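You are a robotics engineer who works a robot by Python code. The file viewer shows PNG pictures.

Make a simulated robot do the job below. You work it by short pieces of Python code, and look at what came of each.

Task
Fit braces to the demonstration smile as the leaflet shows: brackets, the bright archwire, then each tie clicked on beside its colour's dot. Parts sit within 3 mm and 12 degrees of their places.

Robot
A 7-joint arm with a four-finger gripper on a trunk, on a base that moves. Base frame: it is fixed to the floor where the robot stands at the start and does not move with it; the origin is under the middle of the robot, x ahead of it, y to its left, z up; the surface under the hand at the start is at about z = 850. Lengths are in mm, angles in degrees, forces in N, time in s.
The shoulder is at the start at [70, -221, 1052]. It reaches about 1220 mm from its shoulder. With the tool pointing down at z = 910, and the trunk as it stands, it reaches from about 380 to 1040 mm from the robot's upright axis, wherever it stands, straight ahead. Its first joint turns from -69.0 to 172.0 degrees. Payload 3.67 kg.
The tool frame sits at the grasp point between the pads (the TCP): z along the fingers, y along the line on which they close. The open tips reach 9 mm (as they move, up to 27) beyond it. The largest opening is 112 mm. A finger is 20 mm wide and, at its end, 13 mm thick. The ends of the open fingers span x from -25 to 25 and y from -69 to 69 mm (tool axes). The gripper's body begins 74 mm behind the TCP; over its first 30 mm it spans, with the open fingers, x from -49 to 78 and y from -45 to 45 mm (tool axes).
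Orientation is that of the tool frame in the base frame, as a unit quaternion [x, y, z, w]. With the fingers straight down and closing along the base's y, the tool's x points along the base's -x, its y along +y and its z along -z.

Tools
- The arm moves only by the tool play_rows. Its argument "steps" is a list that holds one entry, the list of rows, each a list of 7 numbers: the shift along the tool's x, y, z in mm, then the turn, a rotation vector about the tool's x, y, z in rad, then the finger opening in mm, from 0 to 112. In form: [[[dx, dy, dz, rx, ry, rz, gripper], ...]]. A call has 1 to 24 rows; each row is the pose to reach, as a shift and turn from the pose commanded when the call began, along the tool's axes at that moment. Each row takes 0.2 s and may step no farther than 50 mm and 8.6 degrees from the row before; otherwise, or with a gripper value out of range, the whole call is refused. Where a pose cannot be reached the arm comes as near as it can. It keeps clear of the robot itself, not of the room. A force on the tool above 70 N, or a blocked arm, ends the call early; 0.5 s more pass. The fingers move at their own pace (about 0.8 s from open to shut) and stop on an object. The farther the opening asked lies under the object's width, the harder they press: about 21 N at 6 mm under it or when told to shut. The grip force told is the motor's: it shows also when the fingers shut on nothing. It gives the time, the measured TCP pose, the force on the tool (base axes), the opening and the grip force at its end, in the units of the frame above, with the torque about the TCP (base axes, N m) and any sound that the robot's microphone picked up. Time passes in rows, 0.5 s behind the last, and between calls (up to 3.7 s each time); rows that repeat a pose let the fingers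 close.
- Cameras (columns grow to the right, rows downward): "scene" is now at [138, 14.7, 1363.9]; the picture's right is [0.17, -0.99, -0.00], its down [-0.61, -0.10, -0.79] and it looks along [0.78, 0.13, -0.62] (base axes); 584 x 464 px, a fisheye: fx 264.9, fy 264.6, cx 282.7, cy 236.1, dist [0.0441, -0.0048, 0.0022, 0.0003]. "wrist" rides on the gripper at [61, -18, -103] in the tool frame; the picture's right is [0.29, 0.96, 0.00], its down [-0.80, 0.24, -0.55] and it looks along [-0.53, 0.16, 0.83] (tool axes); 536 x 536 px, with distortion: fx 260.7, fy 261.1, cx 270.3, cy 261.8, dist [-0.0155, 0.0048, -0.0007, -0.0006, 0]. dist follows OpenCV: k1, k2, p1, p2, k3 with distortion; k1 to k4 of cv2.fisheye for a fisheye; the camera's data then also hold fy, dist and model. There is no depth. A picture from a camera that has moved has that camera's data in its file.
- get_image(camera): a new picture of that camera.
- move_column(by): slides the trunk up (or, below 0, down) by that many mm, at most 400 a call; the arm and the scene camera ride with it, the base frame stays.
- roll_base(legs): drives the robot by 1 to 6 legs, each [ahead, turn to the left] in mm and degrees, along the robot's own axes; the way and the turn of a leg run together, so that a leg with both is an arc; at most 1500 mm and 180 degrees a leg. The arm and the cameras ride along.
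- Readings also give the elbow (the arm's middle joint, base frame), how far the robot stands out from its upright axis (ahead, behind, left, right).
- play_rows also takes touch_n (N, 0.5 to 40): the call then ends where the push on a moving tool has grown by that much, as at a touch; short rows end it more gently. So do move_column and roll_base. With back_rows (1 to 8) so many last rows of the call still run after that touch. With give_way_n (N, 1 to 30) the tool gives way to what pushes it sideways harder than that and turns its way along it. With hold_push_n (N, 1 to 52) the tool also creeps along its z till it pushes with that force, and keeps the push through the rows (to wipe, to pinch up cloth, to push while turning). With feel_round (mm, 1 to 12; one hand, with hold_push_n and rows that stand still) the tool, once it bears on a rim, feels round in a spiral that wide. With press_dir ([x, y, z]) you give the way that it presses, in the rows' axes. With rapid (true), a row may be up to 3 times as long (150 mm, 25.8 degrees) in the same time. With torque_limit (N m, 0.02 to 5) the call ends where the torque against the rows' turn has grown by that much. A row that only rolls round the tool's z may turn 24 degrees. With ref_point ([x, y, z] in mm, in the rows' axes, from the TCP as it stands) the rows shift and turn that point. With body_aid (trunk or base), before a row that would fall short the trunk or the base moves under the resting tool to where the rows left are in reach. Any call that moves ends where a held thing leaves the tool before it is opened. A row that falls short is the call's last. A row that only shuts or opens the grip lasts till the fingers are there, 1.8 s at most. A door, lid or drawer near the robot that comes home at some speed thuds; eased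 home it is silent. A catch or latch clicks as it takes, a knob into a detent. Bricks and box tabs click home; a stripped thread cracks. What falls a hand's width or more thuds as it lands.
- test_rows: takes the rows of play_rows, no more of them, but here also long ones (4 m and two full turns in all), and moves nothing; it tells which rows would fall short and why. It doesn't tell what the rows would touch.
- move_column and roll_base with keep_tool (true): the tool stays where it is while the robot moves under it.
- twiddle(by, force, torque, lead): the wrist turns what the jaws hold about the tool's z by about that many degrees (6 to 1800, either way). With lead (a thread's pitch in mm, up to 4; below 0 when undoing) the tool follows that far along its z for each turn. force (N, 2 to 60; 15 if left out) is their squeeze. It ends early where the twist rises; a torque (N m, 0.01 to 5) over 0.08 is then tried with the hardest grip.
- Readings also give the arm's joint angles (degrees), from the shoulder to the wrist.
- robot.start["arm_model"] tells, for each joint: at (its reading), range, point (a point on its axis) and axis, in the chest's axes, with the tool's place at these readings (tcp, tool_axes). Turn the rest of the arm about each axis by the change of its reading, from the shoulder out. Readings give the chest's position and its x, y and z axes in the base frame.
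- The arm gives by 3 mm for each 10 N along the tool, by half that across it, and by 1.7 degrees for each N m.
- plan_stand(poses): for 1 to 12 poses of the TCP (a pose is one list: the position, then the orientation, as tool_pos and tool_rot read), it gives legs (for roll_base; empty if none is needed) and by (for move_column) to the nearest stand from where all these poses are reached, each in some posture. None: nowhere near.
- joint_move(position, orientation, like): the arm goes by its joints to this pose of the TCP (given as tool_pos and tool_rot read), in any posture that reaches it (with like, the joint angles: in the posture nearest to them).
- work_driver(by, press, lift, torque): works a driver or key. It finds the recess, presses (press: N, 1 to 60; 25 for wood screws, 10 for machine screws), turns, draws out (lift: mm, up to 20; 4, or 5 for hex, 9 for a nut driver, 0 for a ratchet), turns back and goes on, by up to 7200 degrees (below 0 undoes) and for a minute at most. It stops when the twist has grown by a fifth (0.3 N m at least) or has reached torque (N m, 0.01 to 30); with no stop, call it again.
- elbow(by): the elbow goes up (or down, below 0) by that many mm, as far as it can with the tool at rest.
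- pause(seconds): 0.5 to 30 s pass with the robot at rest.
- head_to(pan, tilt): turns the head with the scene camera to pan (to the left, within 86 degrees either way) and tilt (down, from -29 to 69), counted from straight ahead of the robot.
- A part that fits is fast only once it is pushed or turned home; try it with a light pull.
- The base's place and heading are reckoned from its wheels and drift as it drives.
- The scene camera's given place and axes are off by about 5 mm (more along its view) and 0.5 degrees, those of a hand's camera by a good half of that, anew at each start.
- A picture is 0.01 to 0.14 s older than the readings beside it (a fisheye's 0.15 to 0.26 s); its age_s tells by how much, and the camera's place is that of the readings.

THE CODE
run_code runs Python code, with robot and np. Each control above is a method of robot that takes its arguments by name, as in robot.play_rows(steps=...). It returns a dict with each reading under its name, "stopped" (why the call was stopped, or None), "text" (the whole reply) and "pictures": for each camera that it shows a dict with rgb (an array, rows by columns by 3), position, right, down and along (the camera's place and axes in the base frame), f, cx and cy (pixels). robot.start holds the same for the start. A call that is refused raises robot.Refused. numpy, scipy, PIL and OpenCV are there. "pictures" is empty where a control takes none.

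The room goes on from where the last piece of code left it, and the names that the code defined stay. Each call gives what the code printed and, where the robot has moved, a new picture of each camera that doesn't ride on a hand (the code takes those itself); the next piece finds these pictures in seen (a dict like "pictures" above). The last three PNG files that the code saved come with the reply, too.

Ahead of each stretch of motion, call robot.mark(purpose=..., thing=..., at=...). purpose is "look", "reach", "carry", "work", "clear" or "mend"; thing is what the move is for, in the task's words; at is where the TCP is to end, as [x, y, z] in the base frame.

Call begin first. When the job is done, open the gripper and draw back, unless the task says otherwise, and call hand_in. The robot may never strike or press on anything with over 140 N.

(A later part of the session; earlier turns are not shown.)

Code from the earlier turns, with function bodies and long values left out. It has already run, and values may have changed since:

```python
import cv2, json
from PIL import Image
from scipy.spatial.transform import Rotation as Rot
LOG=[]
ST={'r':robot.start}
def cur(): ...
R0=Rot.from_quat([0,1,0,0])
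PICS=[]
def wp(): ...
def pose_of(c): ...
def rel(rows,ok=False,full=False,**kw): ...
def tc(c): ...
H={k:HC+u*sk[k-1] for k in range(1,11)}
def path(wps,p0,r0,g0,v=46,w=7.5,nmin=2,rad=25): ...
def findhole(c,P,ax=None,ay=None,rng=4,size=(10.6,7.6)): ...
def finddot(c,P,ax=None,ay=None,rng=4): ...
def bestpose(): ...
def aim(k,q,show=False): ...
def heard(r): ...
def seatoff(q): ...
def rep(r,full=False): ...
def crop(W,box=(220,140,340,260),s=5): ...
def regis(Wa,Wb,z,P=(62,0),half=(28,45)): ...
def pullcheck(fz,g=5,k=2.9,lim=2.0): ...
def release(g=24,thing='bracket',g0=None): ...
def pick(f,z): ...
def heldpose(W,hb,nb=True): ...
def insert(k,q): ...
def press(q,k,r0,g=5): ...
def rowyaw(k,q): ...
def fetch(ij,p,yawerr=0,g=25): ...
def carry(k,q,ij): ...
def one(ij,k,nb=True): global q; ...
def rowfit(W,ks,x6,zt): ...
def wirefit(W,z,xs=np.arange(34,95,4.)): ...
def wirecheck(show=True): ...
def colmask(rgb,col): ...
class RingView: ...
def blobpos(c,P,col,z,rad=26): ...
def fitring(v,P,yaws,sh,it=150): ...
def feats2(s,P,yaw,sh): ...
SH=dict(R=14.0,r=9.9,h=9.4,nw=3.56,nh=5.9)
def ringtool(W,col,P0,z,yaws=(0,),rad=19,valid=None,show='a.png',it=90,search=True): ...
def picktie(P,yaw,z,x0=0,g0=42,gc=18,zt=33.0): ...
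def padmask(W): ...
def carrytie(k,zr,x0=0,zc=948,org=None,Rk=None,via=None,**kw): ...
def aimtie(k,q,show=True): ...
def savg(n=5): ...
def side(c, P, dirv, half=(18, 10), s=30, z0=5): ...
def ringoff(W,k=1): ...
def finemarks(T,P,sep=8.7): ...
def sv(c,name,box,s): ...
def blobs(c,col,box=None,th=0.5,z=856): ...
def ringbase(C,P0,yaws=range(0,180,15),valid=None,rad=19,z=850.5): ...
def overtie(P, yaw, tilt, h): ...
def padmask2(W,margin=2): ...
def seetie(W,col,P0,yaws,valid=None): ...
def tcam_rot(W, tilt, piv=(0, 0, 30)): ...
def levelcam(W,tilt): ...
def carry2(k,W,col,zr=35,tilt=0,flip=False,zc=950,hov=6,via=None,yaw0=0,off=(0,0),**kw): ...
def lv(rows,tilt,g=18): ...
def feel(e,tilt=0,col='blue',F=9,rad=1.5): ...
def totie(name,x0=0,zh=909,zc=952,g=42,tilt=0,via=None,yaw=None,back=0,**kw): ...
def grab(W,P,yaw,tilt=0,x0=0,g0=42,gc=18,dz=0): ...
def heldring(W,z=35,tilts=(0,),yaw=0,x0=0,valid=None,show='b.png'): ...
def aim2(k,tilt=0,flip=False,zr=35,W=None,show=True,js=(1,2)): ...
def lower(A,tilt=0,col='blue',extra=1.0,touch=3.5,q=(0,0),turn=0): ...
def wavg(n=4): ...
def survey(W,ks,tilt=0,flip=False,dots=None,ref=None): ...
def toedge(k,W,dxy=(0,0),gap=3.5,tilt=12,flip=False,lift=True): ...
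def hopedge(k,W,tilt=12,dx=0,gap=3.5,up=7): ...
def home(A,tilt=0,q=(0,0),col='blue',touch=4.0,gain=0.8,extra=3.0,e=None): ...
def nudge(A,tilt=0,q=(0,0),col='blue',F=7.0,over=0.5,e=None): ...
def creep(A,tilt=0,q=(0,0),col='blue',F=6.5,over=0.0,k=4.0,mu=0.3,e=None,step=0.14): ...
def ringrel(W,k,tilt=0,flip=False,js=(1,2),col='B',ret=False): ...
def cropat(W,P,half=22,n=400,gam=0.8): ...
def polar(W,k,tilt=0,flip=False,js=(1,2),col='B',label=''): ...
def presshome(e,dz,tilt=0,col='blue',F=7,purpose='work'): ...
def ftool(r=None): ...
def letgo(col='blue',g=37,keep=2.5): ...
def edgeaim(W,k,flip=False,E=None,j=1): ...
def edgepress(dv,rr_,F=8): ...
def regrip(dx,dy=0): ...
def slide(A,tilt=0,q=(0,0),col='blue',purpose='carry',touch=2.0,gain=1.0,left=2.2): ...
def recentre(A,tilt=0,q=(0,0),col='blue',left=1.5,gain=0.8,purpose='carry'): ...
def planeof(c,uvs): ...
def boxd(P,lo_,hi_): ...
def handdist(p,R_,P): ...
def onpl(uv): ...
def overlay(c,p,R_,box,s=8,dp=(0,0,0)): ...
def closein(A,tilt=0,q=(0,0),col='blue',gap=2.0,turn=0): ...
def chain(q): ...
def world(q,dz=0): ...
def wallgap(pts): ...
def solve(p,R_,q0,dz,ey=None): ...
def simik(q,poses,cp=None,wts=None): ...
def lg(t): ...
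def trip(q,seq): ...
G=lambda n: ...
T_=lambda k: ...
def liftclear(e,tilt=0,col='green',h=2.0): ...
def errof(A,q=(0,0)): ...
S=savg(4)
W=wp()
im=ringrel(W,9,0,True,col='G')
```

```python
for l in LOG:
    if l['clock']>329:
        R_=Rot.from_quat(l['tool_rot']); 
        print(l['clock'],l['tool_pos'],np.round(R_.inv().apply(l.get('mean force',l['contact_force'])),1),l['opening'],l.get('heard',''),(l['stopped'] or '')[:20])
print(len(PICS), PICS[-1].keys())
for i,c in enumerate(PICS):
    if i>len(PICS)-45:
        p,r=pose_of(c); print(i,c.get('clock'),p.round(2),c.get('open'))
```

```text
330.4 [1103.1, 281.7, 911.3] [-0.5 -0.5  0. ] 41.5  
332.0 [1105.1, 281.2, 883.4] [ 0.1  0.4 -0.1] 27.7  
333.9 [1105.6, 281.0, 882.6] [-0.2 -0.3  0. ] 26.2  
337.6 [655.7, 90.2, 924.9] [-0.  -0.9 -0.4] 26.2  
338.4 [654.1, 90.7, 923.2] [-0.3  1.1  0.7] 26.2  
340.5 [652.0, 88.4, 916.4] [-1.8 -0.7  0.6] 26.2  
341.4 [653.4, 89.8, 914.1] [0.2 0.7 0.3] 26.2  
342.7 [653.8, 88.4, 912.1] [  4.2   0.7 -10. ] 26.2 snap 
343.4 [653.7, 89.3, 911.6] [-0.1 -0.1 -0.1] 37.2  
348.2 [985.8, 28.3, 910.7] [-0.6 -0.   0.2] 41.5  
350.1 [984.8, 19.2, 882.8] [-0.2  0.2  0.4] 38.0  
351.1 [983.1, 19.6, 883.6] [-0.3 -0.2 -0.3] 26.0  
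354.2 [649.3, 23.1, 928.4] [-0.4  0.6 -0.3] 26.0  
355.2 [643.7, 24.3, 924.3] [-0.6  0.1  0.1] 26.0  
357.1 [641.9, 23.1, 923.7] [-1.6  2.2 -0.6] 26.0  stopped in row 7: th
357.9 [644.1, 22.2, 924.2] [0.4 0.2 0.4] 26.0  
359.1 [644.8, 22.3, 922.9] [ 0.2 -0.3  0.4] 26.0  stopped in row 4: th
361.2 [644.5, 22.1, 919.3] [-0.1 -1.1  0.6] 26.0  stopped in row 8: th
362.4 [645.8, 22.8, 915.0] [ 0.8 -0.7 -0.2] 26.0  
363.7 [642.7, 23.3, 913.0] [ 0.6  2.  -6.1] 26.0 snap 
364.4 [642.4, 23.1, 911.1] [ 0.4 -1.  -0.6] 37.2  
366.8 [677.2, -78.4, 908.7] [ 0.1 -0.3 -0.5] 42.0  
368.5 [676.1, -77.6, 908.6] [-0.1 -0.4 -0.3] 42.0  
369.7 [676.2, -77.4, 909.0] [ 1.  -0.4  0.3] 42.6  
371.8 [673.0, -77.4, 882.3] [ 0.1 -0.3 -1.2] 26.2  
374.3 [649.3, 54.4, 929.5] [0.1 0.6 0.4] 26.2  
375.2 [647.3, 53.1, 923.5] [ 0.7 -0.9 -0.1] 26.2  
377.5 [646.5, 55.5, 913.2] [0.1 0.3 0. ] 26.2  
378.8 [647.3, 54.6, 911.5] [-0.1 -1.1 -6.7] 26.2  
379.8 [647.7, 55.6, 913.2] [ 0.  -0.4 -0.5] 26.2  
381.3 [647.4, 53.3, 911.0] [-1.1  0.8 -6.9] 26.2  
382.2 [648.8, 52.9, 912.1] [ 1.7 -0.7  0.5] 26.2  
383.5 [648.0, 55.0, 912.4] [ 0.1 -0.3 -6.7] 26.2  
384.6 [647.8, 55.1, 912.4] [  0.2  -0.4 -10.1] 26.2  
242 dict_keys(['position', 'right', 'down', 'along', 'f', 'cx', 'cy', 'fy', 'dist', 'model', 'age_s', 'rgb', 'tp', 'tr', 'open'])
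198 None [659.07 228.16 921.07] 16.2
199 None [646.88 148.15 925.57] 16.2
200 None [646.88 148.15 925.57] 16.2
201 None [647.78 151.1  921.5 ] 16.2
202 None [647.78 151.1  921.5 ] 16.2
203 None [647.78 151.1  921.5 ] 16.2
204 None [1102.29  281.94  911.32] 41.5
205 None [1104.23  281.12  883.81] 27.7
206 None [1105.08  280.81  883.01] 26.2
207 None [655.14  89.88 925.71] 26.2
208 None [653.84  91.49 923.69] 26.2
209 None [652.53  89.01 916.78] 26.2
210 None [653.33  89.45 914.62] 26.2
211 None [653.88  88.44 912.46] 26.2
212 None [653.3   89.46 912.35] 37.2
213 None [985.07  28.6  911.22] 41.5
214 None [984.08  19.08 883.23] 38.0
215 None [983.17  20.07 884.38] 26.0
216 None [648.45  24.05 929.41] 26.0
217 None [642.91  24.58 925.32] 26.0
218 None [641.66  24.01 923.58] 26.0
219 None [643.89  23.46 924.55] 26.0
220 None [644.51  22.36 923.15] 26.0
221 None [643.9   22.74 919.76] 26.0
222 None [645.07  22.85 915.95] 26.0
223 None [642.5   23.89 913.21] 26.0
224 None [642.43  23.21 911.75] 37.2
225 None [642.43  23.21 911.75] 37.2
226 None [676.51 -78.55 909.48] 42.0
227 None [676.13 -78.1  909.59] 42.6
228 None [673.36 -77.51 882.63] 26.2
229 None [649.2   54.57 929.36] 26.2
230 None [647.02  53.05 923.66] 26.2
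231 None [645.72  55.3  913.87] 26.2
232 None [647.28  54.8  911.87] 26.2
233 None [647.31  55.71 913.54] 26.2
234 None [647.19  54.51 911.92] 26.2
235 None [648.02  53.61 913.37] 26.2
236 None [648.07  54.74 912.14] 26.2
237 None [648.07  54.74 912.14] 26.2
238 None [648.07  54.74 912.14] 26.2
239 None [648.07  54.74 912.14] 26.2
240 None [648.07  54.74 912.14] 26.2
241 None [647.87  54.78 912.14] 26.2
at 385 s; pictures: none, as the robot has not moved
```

```python
for l in LOG:
    if 205<l['clock']<329:
        R_=Rot.from_quat(l['tool_rot']); 
        e_=(R_*R0.inv()).as_euler('ZYX',degrees=True)
        print(l['clock'],l['tool_pos'],np.round(e_,1),np.round(l.get('mean force',l['contact_force']),1),l['opening'],l.get('heard',''),(l['stopped'] or '')[:20])
```

```text
205.2 [690.3, 356.0, 929.9] [82.  -0.2  0.1] [ 0.1  0.1 -0.5] 26.2  
205.8 [692.6, 354.0, 929.2] [82.  -0.2  0.1] [0.5 0.  0.5] 26.2  
208.0 [692.7, 351.7, 914.2] [82.  -0.2  0.1] [ 0.2 -0.1  0.9] 26.2  stopped in row 8: th
209.1 [692.4, 351.5, 913.8] [82.  -0.4  0.1] [ 2.   1.5 12. ] 26.2  
210.0 [691.3, 352.1, 913.8] [82.  -0.4  0.1] [ 0.1 -0.4 16.7] 26.2  
211.2 [691.1, 353.1, 909.9] [82.  -0.4  0.1] [-0.2 -1.  19.1] 26.2  
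212.5 [692.4, 353.9, 907.5] [81.8 -0.3  0.2] [-0.7  0.1  0.1] 33.2  
213.9 [691.7, 352.7, 922.3] [81.9 -0.2 -0.1] [-0.2 -0.5  0.4] 17.1  
215.3 [689.5, 353.3, 916.8] [81.9 -0.2 -0.1] [0.6 0.1 1. ] 17.1  stopped in row 5: th
216.6 [689.7, 353.4, 916.4] [81.9 -0.2 -0.2] [-2.6 -2.7 23.2] 17.1  
217.5 [691.6, 353.6, 916.7] [81.7 -0.3 -0.2] [-0.9 -2.  34.4] 17.1  
218.6 [691.2, 354.2, 917.8] [81.8 -0.1 -0.1] [0.1 0.1 0. ] 34.4  
219.5 [690.9, 353.7, 908.7] [81.8 -0.1 -0.1] [ 0.2 -0.2  0. ] 34.4  
220.7 [691.1, 353.9, 908.7] [81.8 -0.1 -0.1] [ 0.1 -0.2  0.1] 26.1  
222.1 [692.5, 354.1, 911.2] [81.8  0.   0. ] [-0.8  0.1 -0.1] 26.1  stopped in row 5: th
224.0 [691.8, 352.8, 907.8] [81.8 -0.2  0. ] [-1.6  1.5 10. ] 26.1  
225.1 [690.5, 352.4, 921.1] [81.8 -0.1 -0.1] [ 0.2 -0.3 -0.1] 26.1  
226.4 [691.5, 352.1, 910.6] [81.8  0.   0. ] [-0.7  0.4 -0.2] 26.1  
227.9 [691.3, 351.8, 909.9] [81.8 -0.1 -0.1] [-1.  -1.1 12.5] 26.1  
228.7 [693.4, 353.8, 906.8] [81.8 -0.1 -0.1] [-0.6 -0.8  0.6] 36.4 pop, snap 
229.4 [690.7, 353.7, 907.9] [81.8 -0.1 -0.1] [0.6 1.1 0. ] 33.4  
229.9 [691.0, 353.0, 908.7] [81.8 -0.1 -0.1] [0.  0.7 0.1] 33.4  
231.1 [691.2, 353.5, 908.6] [81.8  0.   0. ] [-1.  -0.   0.4] 26.2  
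232.0 [691.2, 353.5, 908.6] [81.8  0.   0. ] [-0.4 -0.   7.3] 25.9  
233.3 [691.2, 353.4, 908.7] [81.8  0.   0. ] [-1.2  0.6  0.4] 25.9  
234.4 [691.4, 352.6, 910.0] [81.8  0.1  0.1] [ 0.6 -1.4  0.3] 25.9 pop 
236.1 [690.7, 353.3, 908.7] [81.8 -0.1 -0.1] [-0.4  0.6  5.9] 25.9 snap 
237.1 [690.9, 353.2, 908.5] [81.8  0.   0. ] [-0.4  0.2  0.2] 36.4  
240.6 [1075.8, 188.4, 905.6] [14.3  0.2  0.3] [0.  0.6 0.9] 42.5  
242.3 [1088.6, 101.5, 905.5] [11.9 -5.   0.2] [ 0.1 -0.9 -0.3] 42.5  
243.8 [1090.2, 98.6, 883.6] [12.4 -5.  -0.3] [-0.2 -0.4  0.6] 25.6  
247.4 [682.2, 283.3, 930.8] [82.  -5.2  0. ] [ 0.3 -0.2 -0.1] 25.6  
249.4 [682.2, 280.0, 911.7] [82.  -5.2  0. ] [-0.7  0.7  1.3] 25.6  stopped in row 6: th
252.1 [681.7, 280.3, 911.7] [82.  -5.2  0.2] [ 0.3 -0.1  8. ] 25.6 pop, snap stopped in row 2: it
252.7 [681.8, 280.3, 911.7] [82.  -5.2  0.2] [-3.4  0.7  0.9] 25.6  
253.4 [682.2, 279.9, 912.6] [82.  -5.2  0.2] [-0.9  0.6  0. ] 36.3  
257.1 [1067.1, 319.8, 910.6] [98.8 -0.1 -0.1] [ 0.3 -0.3 -0.3] 42.1  
258.8 [1067.7, 320.3, 883.4] [99.2  0.1  0.1] [-0.  -0.1 -0.1] 28.2  
262.1 [672.9, 227.8, 932.1] [82.6  0.   0.2] [ 1.1  0.5 -0.3] 28.2  
263.3 [674.6, 223.7, 922.5] [81.1  0.   0.3] [ 0.6 -1.   0.3] 28.2 pop stopped in row 4: th
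266.2 [672.7, 221.7, 914.1] [81.1  0.1  0.2] [ 1.2 -1.8 -1.1] 28.2 snap stopped in row 12: t
266.8 [672.8, 221.7, 914.1] [80.8  0.2  0.1] [ 1.4 -2.3 -2.1] 28.2  
267.9 [672.6, 221.7, 914.1] [80.9  0.1 -0.1] [ 3.8 -2.2  9.4] 27.5  
268.6 [672.3, 222.1, 912.3] [80.9  0.   0. ] [ 0.7 -0.3  0.3] 37.2  
270.8 [658.8, 227.7, 925.0] [ 82.1 -11.9   0.2] [-0.6  0.4 -0.2] 15.5  
272.9 [660.1, 229.5, 921.3] [ 82.1 -12.    0.2] [-0.1  1.   1.4] 15.5 snap stopped in row 8: th
274.8 [667.2, 302.7, 925.4] [ 82.2 -11.9   0.2] [-0.7  0.1 -0.3] 15.5  
277.3 [670.6, 303.3, 921.0] [ 82.2 -11.9   0.2] [0.2 0.4 1.8] 15.5 snap stopped in row 10: t
279.0 [677.6, 362.9, 927.4] [ 82.2 -20.2  -0. ] [0.3 0.7 1.3] 15.5  
281.9 [679.3, 365.7, 923.5] [ 82.3 -20.2  -0. ] [-0.3 -0.8  2. ] 15.5 snap stopped in row 11: t
285.5 [1098.0, 391.8, 910.6] [6.2 0.1 0.1] [-0.5 -0.6 -0.1] 42.1  
287.5 [1098.8, 390.9, 882.5] [-1.4  0.1  0.3] [0.3 0.3 0.2] 26.3  
291.2 [666.8, 162.0, 926.6] [79.7 -0.  -0.2] [ 0.5  0.1 -0.1] 26.3  
292.1 [662.9, 163.6, 921.5] [79.7 -0.  -0.2] [ 0.3  0.  -0.9] 26.3  
294.3 [664.2, 165.2, 917.7] [79.7  0.1 -0.2] [ 1.1 -1.4 -1. ] 26.3  stopped in row 8: th
296.2 [664.4, 165.9, 911.4] [79.7 -0.  -0.2] [-0.7 -0.6  1. ] 26.3  stopped in row 7: th
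297.5 [664.2, 163.7, 911.4] [79.7  0.1 -0.1] [-0.2 -0.2  3.2] 26.3  
299.0 [664.4, 163.8, 911.3] [79.7  0.1 -0.1] [-2.2 -1.5  9.4] 26.3  
300.5 [665.5, 166.1, 911.1] [79.7  0.2 -0.1] [-0.3 -1.8  6.2] 26.3  
302.4 [665.2, 165.8, 911.0] [79.7 -0.1 -0.1] [1.7 0.9 8.4] 26.3  
304.7 [664.2, 164.7, 911.7] [79.7  0.   0. ] [-0.2  1.2  3. ] 26.3  
306.4 [664.2, 164.6, 911.6] [79.8 -0.2 -0.1] [0.7 3.6 7.7] 26.3  
307.5 [664.1, 164.4, 913.7] [79.7  0.1 -0.1] [ 0.   0.8 -0.1] 26.3 pop 
308.7 [663.8, 164.3, 910.2] [79.7  0.3 -0. ] [-1.1 -4.2  9.8] 26.3 snap 
310.0 [663.9, 164.2, 910.2] [79.7  0.2 -0.1] [-0.7  0.3 -2.5] 26.3  
310.7 [663.1, 163.5, 912.7] [79.6 -0.3 -0.4] [ 1.1 -0.2 -0.3] 38.4  
312.5 [670.1, 208.6, 911.6] [81.9  0.3  0.1] [-0.4 -0.1  0.2] 37.8  
313.9 [670.0, 208.9, 911.3] [82.3  0.2  0.1] [ 0.4 -0.7  0. ] 26.0 pop 
314.8 [670.2, 208.4, 912.3] [82.3  0.2  0.1] [-0.2  0.1  0.1] 26.0  
316.1 [670.6, 207.5, 910.7] [82.3  0.2  0.1] [-0.6 -0.3  8.7] 26.0 snap 
317.0 [670.4, 208.6, 909.3] [82.3  0.2  0.1] [-0.1 -1.   0.5] 37.0  
319.4 [659.0, 228.7, 925.2] [ 82.2 -12.1   0.3] [0.1 0.6 0.3] 16.2  
322.2 [659.0, 228.2, 921.1] [ 82.2 -12.    0.2] [-0.2  0.6  1.8] 16.2  stopped in row 11: t
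324.6 [647.4, 147.9, 925.3] [82.3 12.   0.1] [ 1.1 -0.3 -0.4] 16.2  
326.9 [647.9, 150.1, 920.9] [82.3 11.8  0.1] [-0.4 -0.1  1.4] 16.2 snap stopped in row 9: th
at 385 s; pictures: none, as the robot has not moved
```

```python
rs=[robot.get_image(camera='wrist') for i in range(6)]
print([k for k in rs[0].keys()])
for x in rs: print(x.get('clock'),x.get('contact_force'),x.get('ft_torque'),x.get('tool_pos'))
for l in LOG:
    if l['clock']>290 and l.get('mean force',l['contact_force'])[2]>2.5:
        R_=Rot.from_quat(l['tool_rot']); F=R_.inv().apply(l.get('mean force',l['contact_force'])); T=R_.inv().apply(l['ft_torque'])*1000
        # contact at z=36 in the tool frame
        x=(36*F[0]-T[1])/F[2]; y=(T[0]+36*F[1])/F[2]
        print(l['clock'],F.round(1),T.round(0),'contact xy',round(x,1),round(y,1),l.get('heard',''))
print([(l['clock'],l['tool_pos'][1],l['heard']) for l in LOG if l.get('heard')])
```

```text
['stopped', 'text', 'taken', 'pictures']
None None None None
None None None None
None None None None
None None None None
None None None None
None None None None
297.5 [ 0.2  0.2 -3.2] [-51.  -1.  -0.] contact xy -2.9 14.2 
299.0 [ 1.9  1.9 -9.4] [-112.   -0.  -10.] contact xy -7.2 4.8 
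300.5 [ 1.9 -0.  -6.2] [-85.  36.  -0.] contact xy -5.2 14.0 
302.4 [-1.2 -1.5 -8.4] [  8. -12.  30.] contact xy 3.8 5.6 
304.7 [-1.2  0.4 -3. ] [-23. -16. -40.] contact xy 8.6 2.5 
306.4 [-3.7 -0.  -7.7] [-83. -66. -30.] contact xy 8.7 10.9 
308.7 [ 4.4  0.4 -9.7] [-102.  110.   -1.] contact xy -4.8 9.1 snap
316.1 [ 0.5  0.6 -8.7] [-75.  40. -10.] contact xy 2.7 6.2 snap
342.7 [  4.2   0.7 -10. ] [-16. 103. -10.] contact xy -4.7 -0.8 snap
363.7 [ 0.6  2.  -6.1] [-73. -48.  50.] contact xy -11.5 -0.0 snap
378.8 [-0.1 -1.1 -6.7] [ 48. -16. -30.] contact xy -1.9 -1.2 
381.3 [-1.1  0.8 -6.9] [27. 57. 20.] contact xy 14.1 -8.0 
383.5 [ 0.1 -0.3 -6.7] [50. -6. 20.] contact xy -1.5 -5.6 
384.6 [  0.2  -0.4 -10.1] [ 67. -29.  40.] contact xy -3.5 -5.1 
[(26.3, 36.6, 'snap'), (27.2, 37.5, 'pop'), (29.3, 36.6, 'snap'), (42.2, 69.0, 'snap'), (44.8, 70.8, 'pop'), (46.9, 69.5, 'snap'), (48.7, 69.1, 'pop'), (50.8, 69.5, 'snap'), (54.4, 70.0, 'pop'), (66.6, 69.8, 'snap'), (99.7, 106.0, 'snap'), (102.9, 107.3, 'pop'), (104.5, 106.3, 'snap'), (116.2, 143.3, 'snap'), (127.6, 179.0, 'snap'), (140.0, 224.6, 'snap'), (151.2, 262.4, 'snap'), (161.3, 299.4, 'snap'), (171.5, 332.9, 'snap'), (181.1, 368.5, 'snap'), (228.7, 353.8, 'pop, snap'), (234.4, 352.6, 'pop'), (236.1, 353.3, 'snap'), (252.1, 280.3, 'pop, snap'), (263.3, 223.7, 'pop'), (266.2, 221.7, 'snap'), (272.9, 229.5, 'snap'), (277.3, 303.3, 'snap'), (281.9, 365.7, 'snap'), (307.5, 164.4, 'pop'), (308.7, 164.3, 'snap'), (313.9, 208.9, 'pop'), (316.1, 207.5, 'snap'), (326.9, 150.1, 'snap'), (342.7, 88.4, 'snap'), (363.7, 23.3, 'snap')]
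at 385 s; pictures: none, as the robot has not moved
```

```python
print(SH)
def crop(W,box=(215,165,335,285),s=5,gam=0.6):
    a=np.clip(W['rgb'],0,255)[box[1]:box[3],box[0]:box[2]].astype(np.float32)
    a=cv2.resize(a,None,fx=s,fy=s,interpolation=cv2.INTER_CUBIC); return (255*(np.clip(a,0,255)/255)**gam).astype(np.uint8)
ims=[crop(PICS[i],(225,175,315,275),4) for i in (228,229,230,241,206,207,208,211,215,216,217,223)]
Image.fromarray(np.vstack([np.hstack(ims[i:i+4]) for i in (0,4,8)])).save('a.png')
o=heldring(PICS[228],34.5,(-4,0,4))
```

```text
{'R': 14.0, 'r': 9.9, 'h': 9.4, 'nw': 3.56, 'nh': 5.9}
-4 [-0.99  0.04 34.5 ] 1.7 66.8
0 [-0.8   0.07 34.5 ] 0.9 68.9
4 [-0.7   0.16 34.5 ] 1.4 75.5
at 385 s; pictures: a.png, b.png
```

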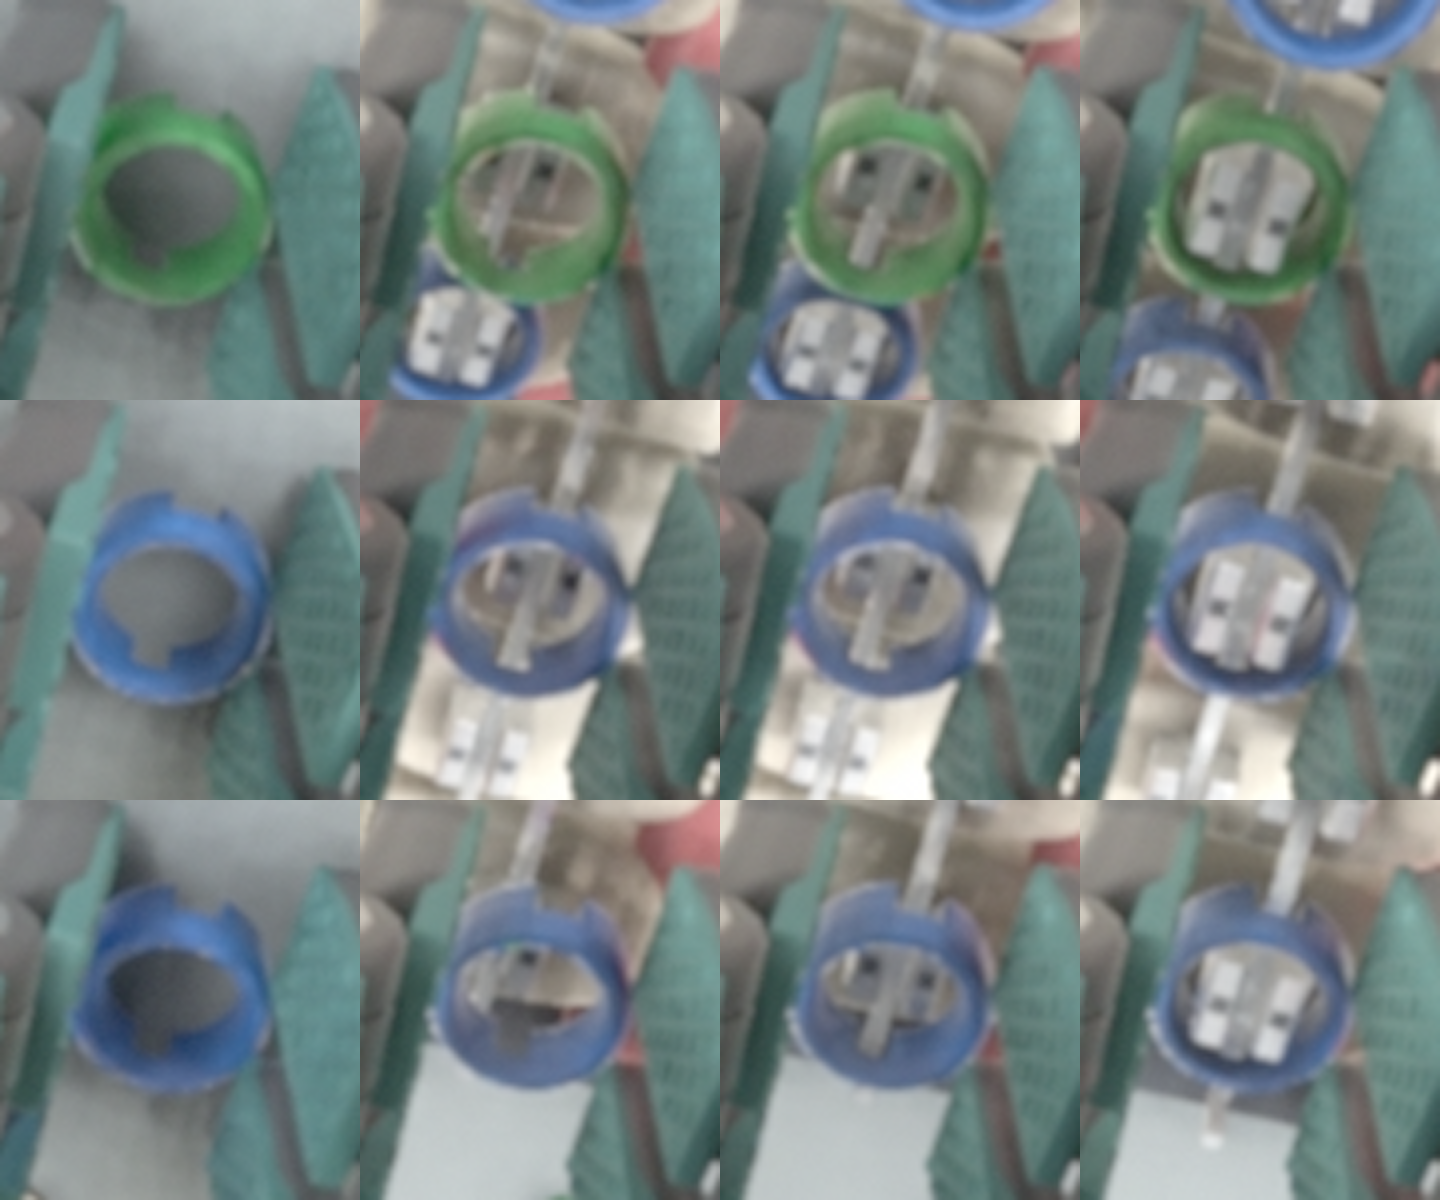

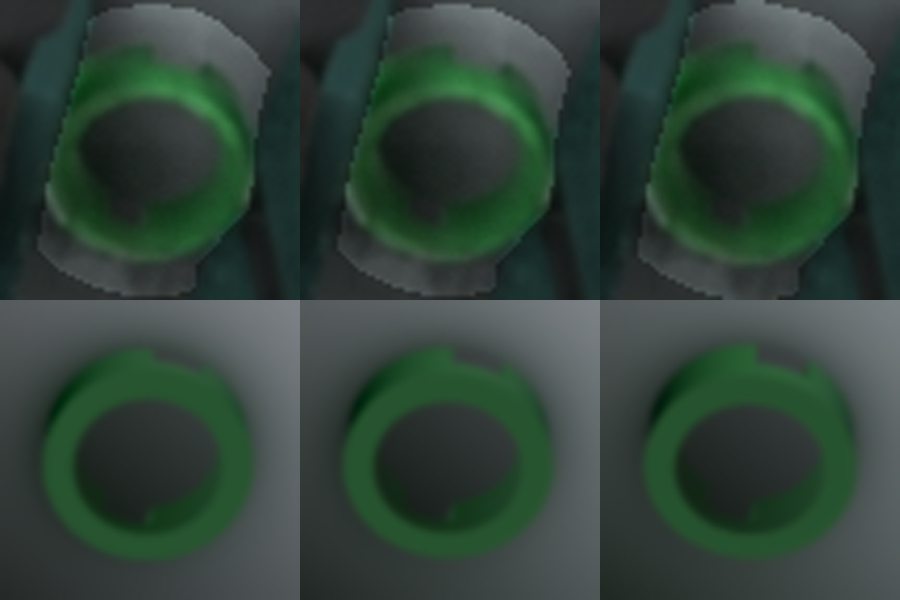

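```python
import io,contextlib
Ls=[l for l in LOG if l['clock']>200]
for i,c in enumerate(PICS):
    if i<140: continue
    p,r=pose_of(c)
    if not(905<p[2]<915 and p[0]<720 and c['open']<29): continue
    k=min(H,key=lambda k:np.linalg.norm(H[k][:2]-p[:2]))
    m=[l for l in Ls if np.allclose(l['tool_pos'],c['tp'])]
    l=m[-1] if m else None
    e_=(r*R0.inv()).as_euler('ZYX',degrees=True); fl=e_[0]<0; tilt=5 if abs(e_[1])>3 else 0
    F=r.inv().apply(l.get('mean force',l['contact_force'])) if l else None
    buf=io.StringIO()
    try:
        with contextlib.redirect_stdout(buf): ringrel(c,k,tilt,fl,col='G' if k==9 else 'B')
    except Exception as ex: buf.write('ERR '+str(ex))
    print(i,l['clock'] if l else None,'z',round(p[2],1),'F',np.round(F,1) if l else None,l.get('heard','') if l else '','|',buf.getvalue().strip())
```

```text
142 249.4 z 912.6 F [-0.7  0.8 -1.2]  | k 3 open 25.6 marks [-0.95  0.93 24.87] dots [-1.41  0.87] ring-marks [ 0.92 -0.67] 0.35
143 252.1 z 912.5 F [-0.7 -0.3 -8. ] pop, snap | k 3 open 25.6 marks [-0.44  0.33 24.68] dots [-1.01  0.37] ring-marks [ 0.35 -0.09] 0.23
150 266.2 z 914.2 F [ 1.6 -1.5  1.1] snap | ERR operands could not be broadcast together with shapes (0,) (2,)
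151 266.8 z 914.2 F [ 2.1 -1.7  2.1]  | ERR operands could not be broadcast together with shapes (0,) (2,)
152 266.8 z 914.2 F [ 2.1 -1.7  2.1]  | ERR operands could not be broadcast together with shapes (0,) (2,)
153 266.8 z 914.2 F [ 2.1 -1.7  2.1]  | ERR operands could not be broadcast together with shapes (0,) (2,)
154 266.8 z 914.2 F [ 2.1 -1.7  2.1]  | ERR operands could not be broadcast together with shapes (0,) (2,)
155 267.9 z 914.0 F [ 1.6 -4.1 -9.4]  | ERR operands could not be broadcast together with shapes (0,) (2,)
180 296.2 z 911.4 F [ 0.7  0.6 -1. ]  | k 6 open 26.3 marks [ 0.02  0.37 24.55] dots [-0.03  0.36] ring-marks [-0.49 -0.29] 0.21
181 297.5 z 912.2 F [ 0.2  0.2 -3.2]  | k 6 open 26.3 marks [-1.39 -0.43 24.89] dots [-1.31 -0.54] ring-marks [0.85 0.56] 0.21
182 299.0 z 912.1 F [ 1.9  1.8 -9.4]  | k 6 open 26.3 marks [-1.27 -0.23 24.84] dots [-1.19 -0.38] ring-marks [0.75 0.35] 0.2
183 300.5 z 912.1 F [ 1.9 -0.  -6.2]  | k 6 open 26.3 marks [-0.58  0.63 24.8 ] dots [-0.51  0.49] ring-marks [ 0.09 -0.37] 0.24
184 302.4 z 911.5 F [-1.2 -1.5 -8.4]  | k 6 open 26.3 marks [-0.66  0.4  24.44] dots [-0.65  0.38] ring-marks [ 0.31 -0.25] 0.23
185 304.7 z 911.9 F [-1.2  0.4 -3. ]  | k 6 open 26.3 marks [-2.13 -0.19 24.76] dots [-2.07 -0.22] ring-marks [1.58 0.38] 0.35
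186 306.4 z 911.9 F [-3.7 -0.  -7.7]  | k 6 open 26.3 marks [-2.08 -0.21 24.6 ] dots [-2.06 -0.24] ring-marks [1.58 0.26] 0.33
187 307.5 z 914.8 F [-0.8  0.1  0.1] pop | k 6 open 26.3 marks [-1.55  0.19 27.8 ] dots [-1.62  0.18] ring-marks [0.08 0.22] 0.15
188 308.7 z 911.1 F [ 4.4  0.4 -9.7] snap | k 6 open 26.3 marks [-0.67 -0.06 24.46] dots [-0.97 -0.02] ring-marks [0.34 0.2 ] 0.22
191 313.9 z 911.3 F [ 0.6 -0.5 -0. ] pop | k 5 open 26.0 marks [-0.47 -0.21 23.72] dots [-0.78 -0.19] ring-marks [0.32 0.28] 0.35
192 314.8 z 913.0 F [-0.1  0.2 -0.1]  | k 5 open 26.0 marks [-0.7   0.13 25.23] dots [-0.88  0.11] ring-marks [0.06 0.23] 0.24
193 316.1 z 911.2 F [ 0.5  0.6 -8.7] snap | k 5 open 26.0 marks [-0.61 -0.08 23.73] dots [-1.05 -0.01] ring-marks [0.5  0.18] 0.47
210 341.4 z 914.6 F [0.2 0.7 0.3]  | k 8 open 26.2 marks [-0.56  0.85 26.21] dots [-0.47  0.82] ring-marks [-0.45 -0.43] 0.21
211 342.7 z 912.5 F [  4.2   0.6 -10. ] snap | k 8 open 26.2 marks [-0.54 -0.01 24.26] dots [-0.65  0.07] ring-marks [0.25 0.09] 0.22
223 363.7 z 913.2 F [ 0.6  2.  -6.1] snap | k 10 open 26.0 marks [-0.39  0.1  25.43] dots [-0.26  0.52] ring-marks [ 0.24 -0.04] 0.19
231 377.5 z 913.9 F [0.1 0.3 0. ]  | k 9 open 26.2 marks [-1.18  0.99 26.42] dots [-1.44  1.43] ring-marks [ 0.22 -0.77] 0.24
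232 378.8 z 911.9 F [-0.1 -1.1 -6.7]  | k 9 open 26.2 marks [-1.44 -0.13 24.5 ] dots [-1.81  0.29] ring-marks [ 1.1  -0.16] 0.28
233 379.8 z 913.5 F [ 0.  -0.4 -0.5]  | k 9 open 26.2 marks [-1.65  0.3  26.18] dots [-2.05  0.58] ring-marks [ 0.76 -0.29] 0.21
234 381.3 z 911.9 F [-1.1  0.8 -6.9]  | k 9 open 26.2 marks [-0.49  0.16 24.59] dots [-0.79  0.57] ring-marks [ 0.14 -0.33] 0.2
235 382.2 z 913.4 F [ 1.7 -0.7  0.5]  | k 9 open 26.2 marks [-0.25 -0.7  26.38] dots [-0.69 -0.51] ring-marks [-0.68  0.57] 0.15
236 383.5 z 912.1 F [ 0.1 -0.3 -6.7]  | k 9 open 26.2 marks [-1.16 -0.24 24.75] dots [-1.42  0.22] ring-marks [0.79 0.09] 0.21
237 383.5 z 912.1 F [ 0.1 -0.3 -6.7]  | k 9 open 26.2 marks [-1.15 -0.22 24.75] dots [-1.4  0.2] ring-marks [0.76 0.08] 0.19
238 383.5 z 912.1 F [ 0.1 -0.3 -6.7]  | k 9 open 26.2 marks [-1.15 -0.19 24.74] dots [-1.4   0.19] ring-marks [0.78 0.02] 0.22
239 383.5 z 912.1 F [ 0.1 -0.3 -6.7]  | k 9 open 26.2 marks [-1.15 -0.25 24.74] dots [-1.41  0.21] ring-marks [0.74 0.01] 0.22
240 383.5 z 912.1 F [ 0.1 -0.3 -6.7]  | k 9 open 26.2 marks [-1.16 -0.21 24.75] dots [-1.41  0.21] ring-marks [0.79 0.11] 0.2
241 384.6 z 912.1 F [  0.2  -0.4 -10.1]  | k 9 open 26.2 marks [-1.17 -0.06 24.7 ] dots [-1.43  0.39] ring-marks [ 0.83 -0.09] 0.26
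at 385 s; pictures: none, as the robot has not moved
```

```python
robot.mark(purpose='work',thing='green tie',at=(cur()[0]-[0,0,1]).round(1).tolist())
r=rel([(-0.2,0,1.0,18),(-0.4,0,2.0,18),(-0.4,0,2.8,18),(-0.4,0,2.8,18)])
print(ftool())
W=wp(); A=aim2(9,0,True,zr=34.55,W=W); im=ringrel(W,9,0,True,col='G'); Image.fromarray(cv2.resize(im,None,fx=2,fy=2)).save('b.png')
```

```text
t 385.5 p [647.8, 55.1, 912.2] F [-1.1, -1.3, 18.3] open 26.2 grip 20.6  
[ -1.42  -0.82 -18.31]
zt 36.89 vis 36.55 pose [-1.5  2.3] dots [-1.5   0.43] (36, 36) slope 1.16 marks [-1.31  0.06] [-1.29 -0.2 ] sep 9.00 sc 0.75 tilt [-0.01 -0.26]
k 9 open 26.2 marks [-1.3  -0.07 24.72] dots [-1.5   0.43] ring-marks [ 0.9  -0.07] 0.15
at 386 s; pictures: scene, a.png, b.png
```

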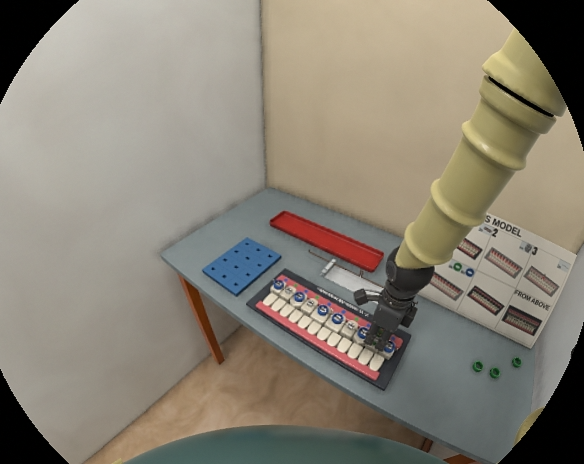

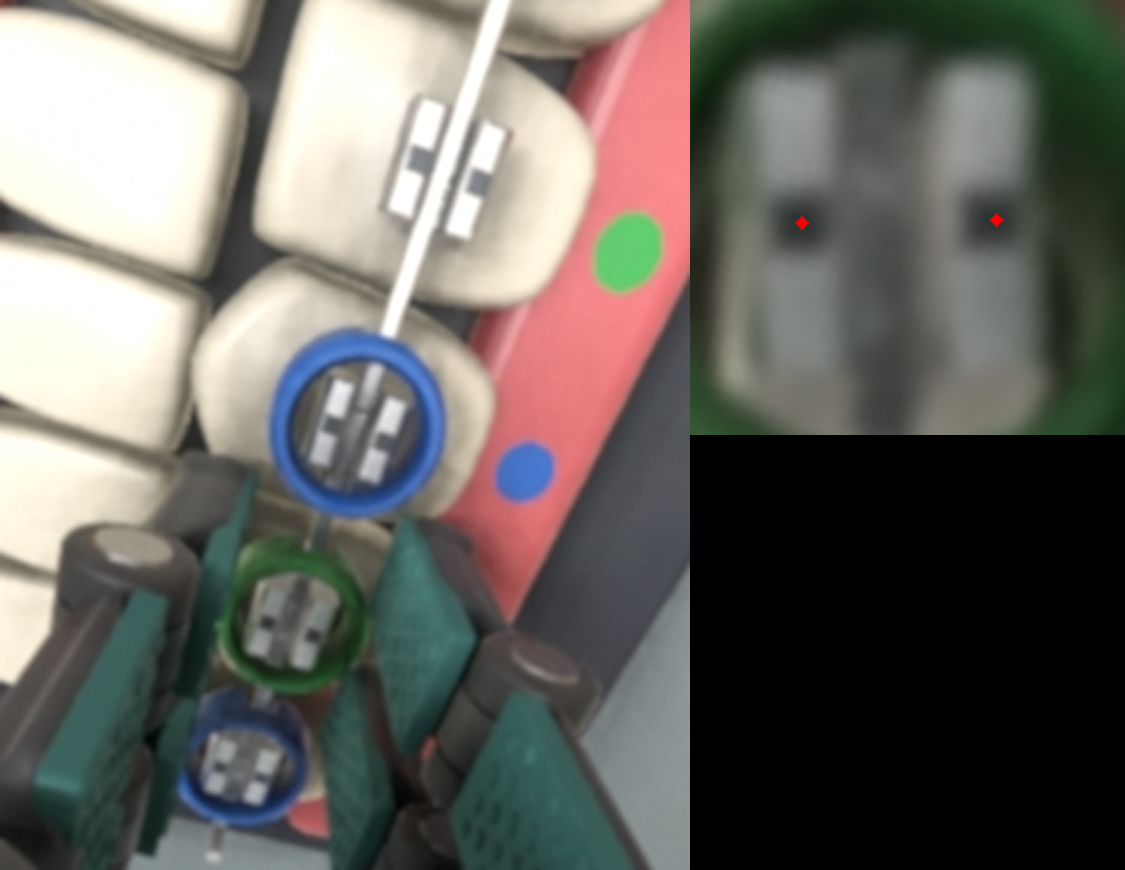

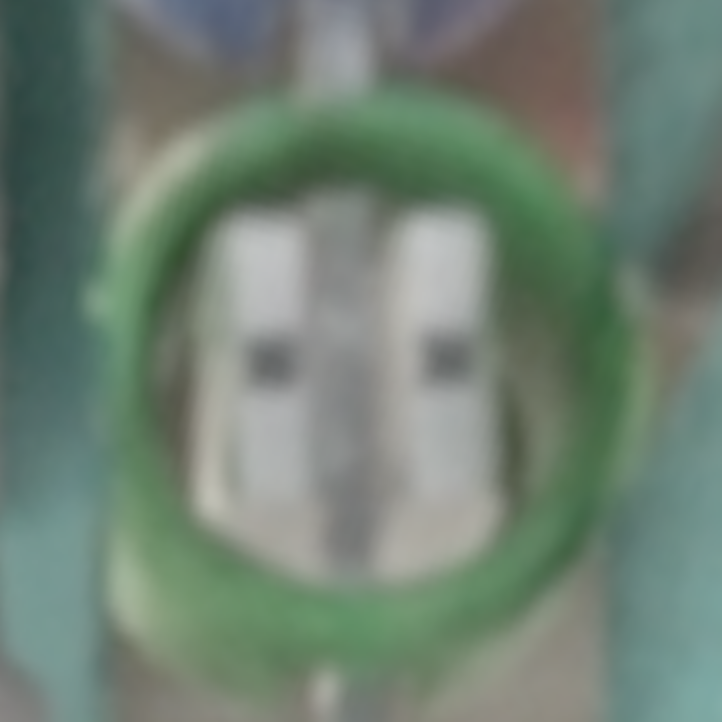

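```python
l=LOG[-1]; R_=Rot.from_quat(l['tool_rot']); print(l['contact_force'],l.get('mean force'),l['ft_torque'])
F=R_.inv().apply(l.get('mean force',l['contact_force'])); T=R_.inv().apply(l['ft_torque'])*1000
print(F.round(1),T.round(0),'contact xy',round((36*F[0]-T[1])/F[2],1),round((T[0]+36*F[1])/F[2],1))
# free-air torque bias in this posture
for l in LOG:
    if l['clock']>352 and abs(l.get('mean force',l['contact_force'])[2])<1 and l['tool_pos'][0]<660:
        R_=Rot.from_quat(l['tool_rot']); print(l['clock'],R_.inv().apply(l['contact_force']).round(1),(R_.inv().apply(l['ft_torque'])*1000).round(0))
for i in (206,215,228):
    print(i); o=heldring(PICS[i],34.5+(pose_of(PICS[i])[0][2]-882.6),(-8,-4,0,4),show=None)
```

```text
[-1.1, -1.3, 18.3] None [0.02, 0.01, 0.02]
[ -1.4  -0.8 -18.3] [ 12.  19. -20.] contact xy 3.8 0.9
354.2 [-0.4  0.6 -0.3] [-7. -9. 31.]
355.2 [-0.6  0.1  0.1] [-36.   7.  25.]
357.1 [-1.6  2.2 -0.6] [-56. -72. -23.]
357.9 [0.4 0.2 0.4] [ 23. -23.  47.]
359.1 [ 0.2 -0.3  0.4] [20. 28. 38.]
361.2 [-0.1 -1.1  0.6] [69. 30. 21.]
362.4 [ 0.8 -0.7 -0.2] [  5.  -2. -41.]
364.4 [ 0.4 -1.  -0.6] [  9.   8. -21.]
374.3 [0.1 0.6 0.4] [-10.   1. -10.]
375.2 [ 0.7 -0.9 -0.1] [-14. -28. -30.]
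377.5 [0.1 0.3 0. ] [  9. -11.  -0.]
379.8 [ 0.  -0.4 -0.5] [-24. -27. -20.]
382.2 [ 1.7 -0.7  0.5] [ 42.  95. -20.]
206
-8 [-0.92 -0.22 34.91] 1.0 152.1
-4 [-0.84 -0.29 34.91] -0.0 139.6
0 [-0.69 -0.34 34.91] 0.4 138.4
4 [-0.57 -0.25 34.91] -0.1 149.7
215
-8 [-0.8  -0.13 36.28] 1.3 156.0
-4 [-0.86 -0.13 36.28] 1.0 135.1
0 [-0.76 -0.18 36.28] -0.4 117.1
4 [-0.66 -0.02 36.28] -0.7 106.6
228
-8 [-1.16  0.02 34.53] 1.5 69.3
-4 [-0.98  0.03 34.53] 1.6 66.8
0 [-0.87  0.11 34.53] 0.8 69.0
4 [-0.66  0.14 34.53] 1.2 75.2
at 386 s; pictures: none, as the robot has not moved
```

```python
robot.mark(purpose='work',thing='green tie',at=cur()[0].round(1).tolist())
r=rel([(-1.05,-0.3,-2.8,18)]*2,ok=True,hold_push_n=9,feel_round=1.3)
print(r['stopped'],'|',r['text'][:300])
print(ftool())
W=wp(); A=aim2(9,0,True,zr=34.55,W=W); im=ringrel(W,9,0,True,col='G'); Image.fromarray(cv2.resize(im,None,fx=2,fy=2)).save('b.png')
```

```text
t 387.6 p [647.7, 55.0, 912.5] F [-1.1, -0.57, 7.64] open 26.2 grip 20.0 STOP stopped in row 2: it sank and bears again, or is {'the tool went since the first touch': [-0.1, -0.1, 0.3], 'heard': 'pop, snap'}
stopped in row 2: it sank and bears again, or is held from two sides; the commanded pose is now the measured one | clock: 387.6
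tool_pos: [647.7, 55.0, 912.5]
tool_rot: [0.75, 0.661, 0.0, 0.001]
contact_force: [-2.5, -1.4, 1.2]
mean force: [-1.1, -0.57, 7.64]
ft_torque: [0.03, -0.02, 0.0]
opening: 26.2
grip_force: 20.0
joint angles: [154.7, -2.2, 10.1, 139.9, -9.6, -15.1, 137.1]
elbow: [520.7, -41.6, 1588.9]
joi
[-0.71 -1.01 -7.64]
zt 36.46 vis 36.62 pose [-0.8  1.9] dots [-1.28  0.49] (36, 36) slope 1.26 marks [-0.78  0.43] [-0.75  0.1 ] sep 9.13 sc 0.74 tilt [ 0.1  -0.06]
k 9 open 26.2 marks [-0.77  0.26 24.54] dots [-1.28  0.49] ring-marks [ 0.39 -0.33] 0.11
at 388 s; pictures: scene, a.png, b.png
```

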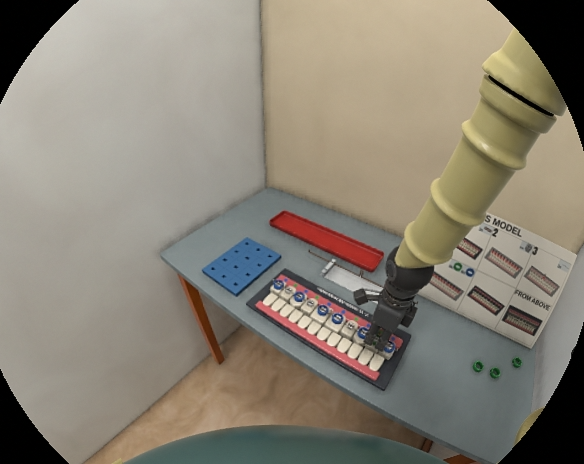

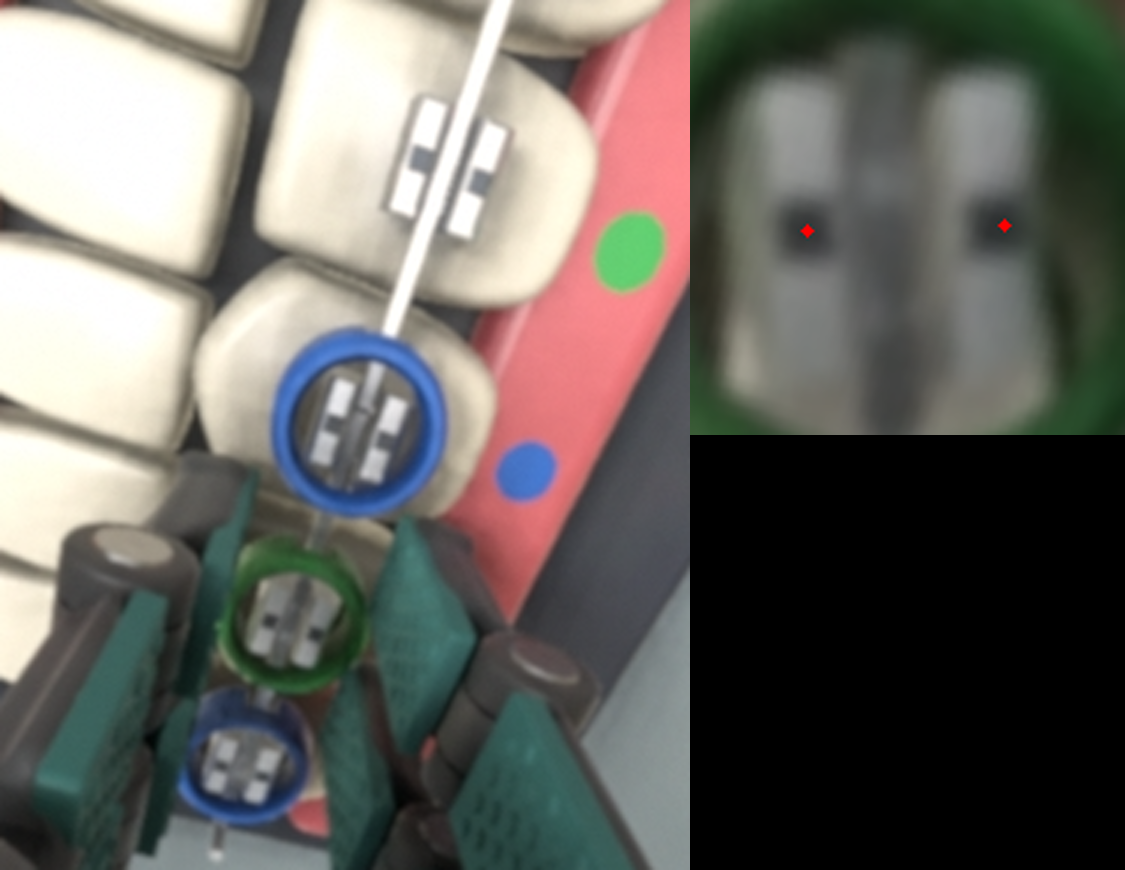

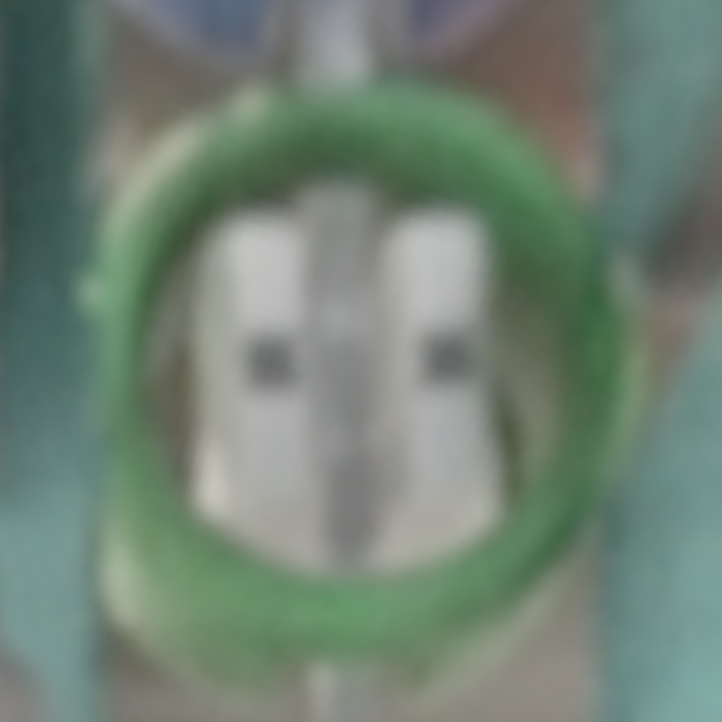

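```python
ST['r']=dict(ST['r']); 
robot.mark(purpose='clear',thing='green tie',at=(cur()[0]+[0,0,12]).round(1).tolist())
r=rel([(0,0,0,37)])
assert 'heard' not in r, r['heard']
W=wp()
r=toedge(9,W,(0.0,0.0),3.5,12,True)
W=wp(); dv,rr_=edgeaim(W,9,True)
```

```text
t 388.1 p [649.0, 54.9, 911.4] F [-1.04, -0.46, 0.72] open 37.0 grip 0.1  
t 390.6 p [661.9, 35.2, 923.0] F [0.0, -1.1, -0.2] open 15.9 grip 0.1  
offsets [-0.83 -0.96  0.  ] [-1.16 -1.39  0.  ] edge->bracket (base) [-0.81 -2.04 -2.6 ]
at 391 s; pictures: scene, a.png
```

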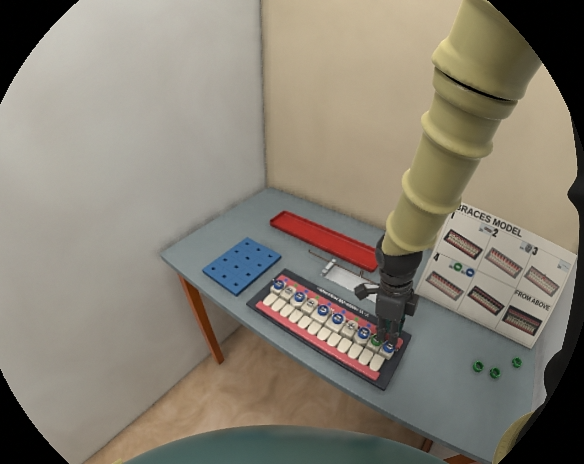

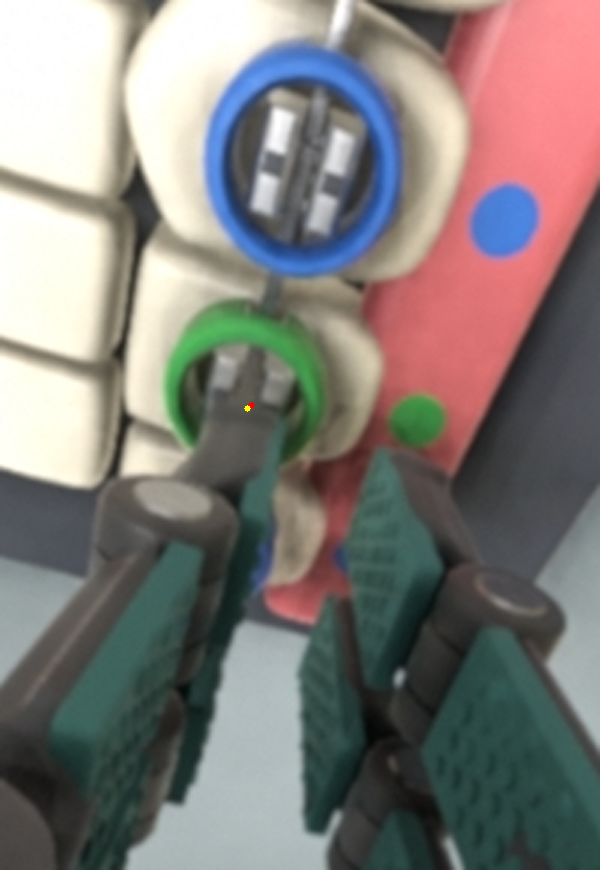

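```python
r=edgepress(dv,rr_,F=8)
print(r['stopped'])
W=wp(); dv,rr_=edgeaim(W,9,True)
```

```text
t 393.1 p [660.9, 33.7, 921.1] F [-0.2, 0.1, 2.6] open 15.9 grip 0.1 STOP stopped in row 10: the force on the tool changed {'heard': 'snap'}
stopped in row 10: the force on the tool changed by as much as was asked; the commanded pose now lies on the row's line, as far along as the tool got
offsets [-1.33  0.43  0.  ] [-1.51 -0.    0.  ] edge->bracket (base) [-0.51  0.59  0.38]
at 393 s; pictures: scene, a.png
```

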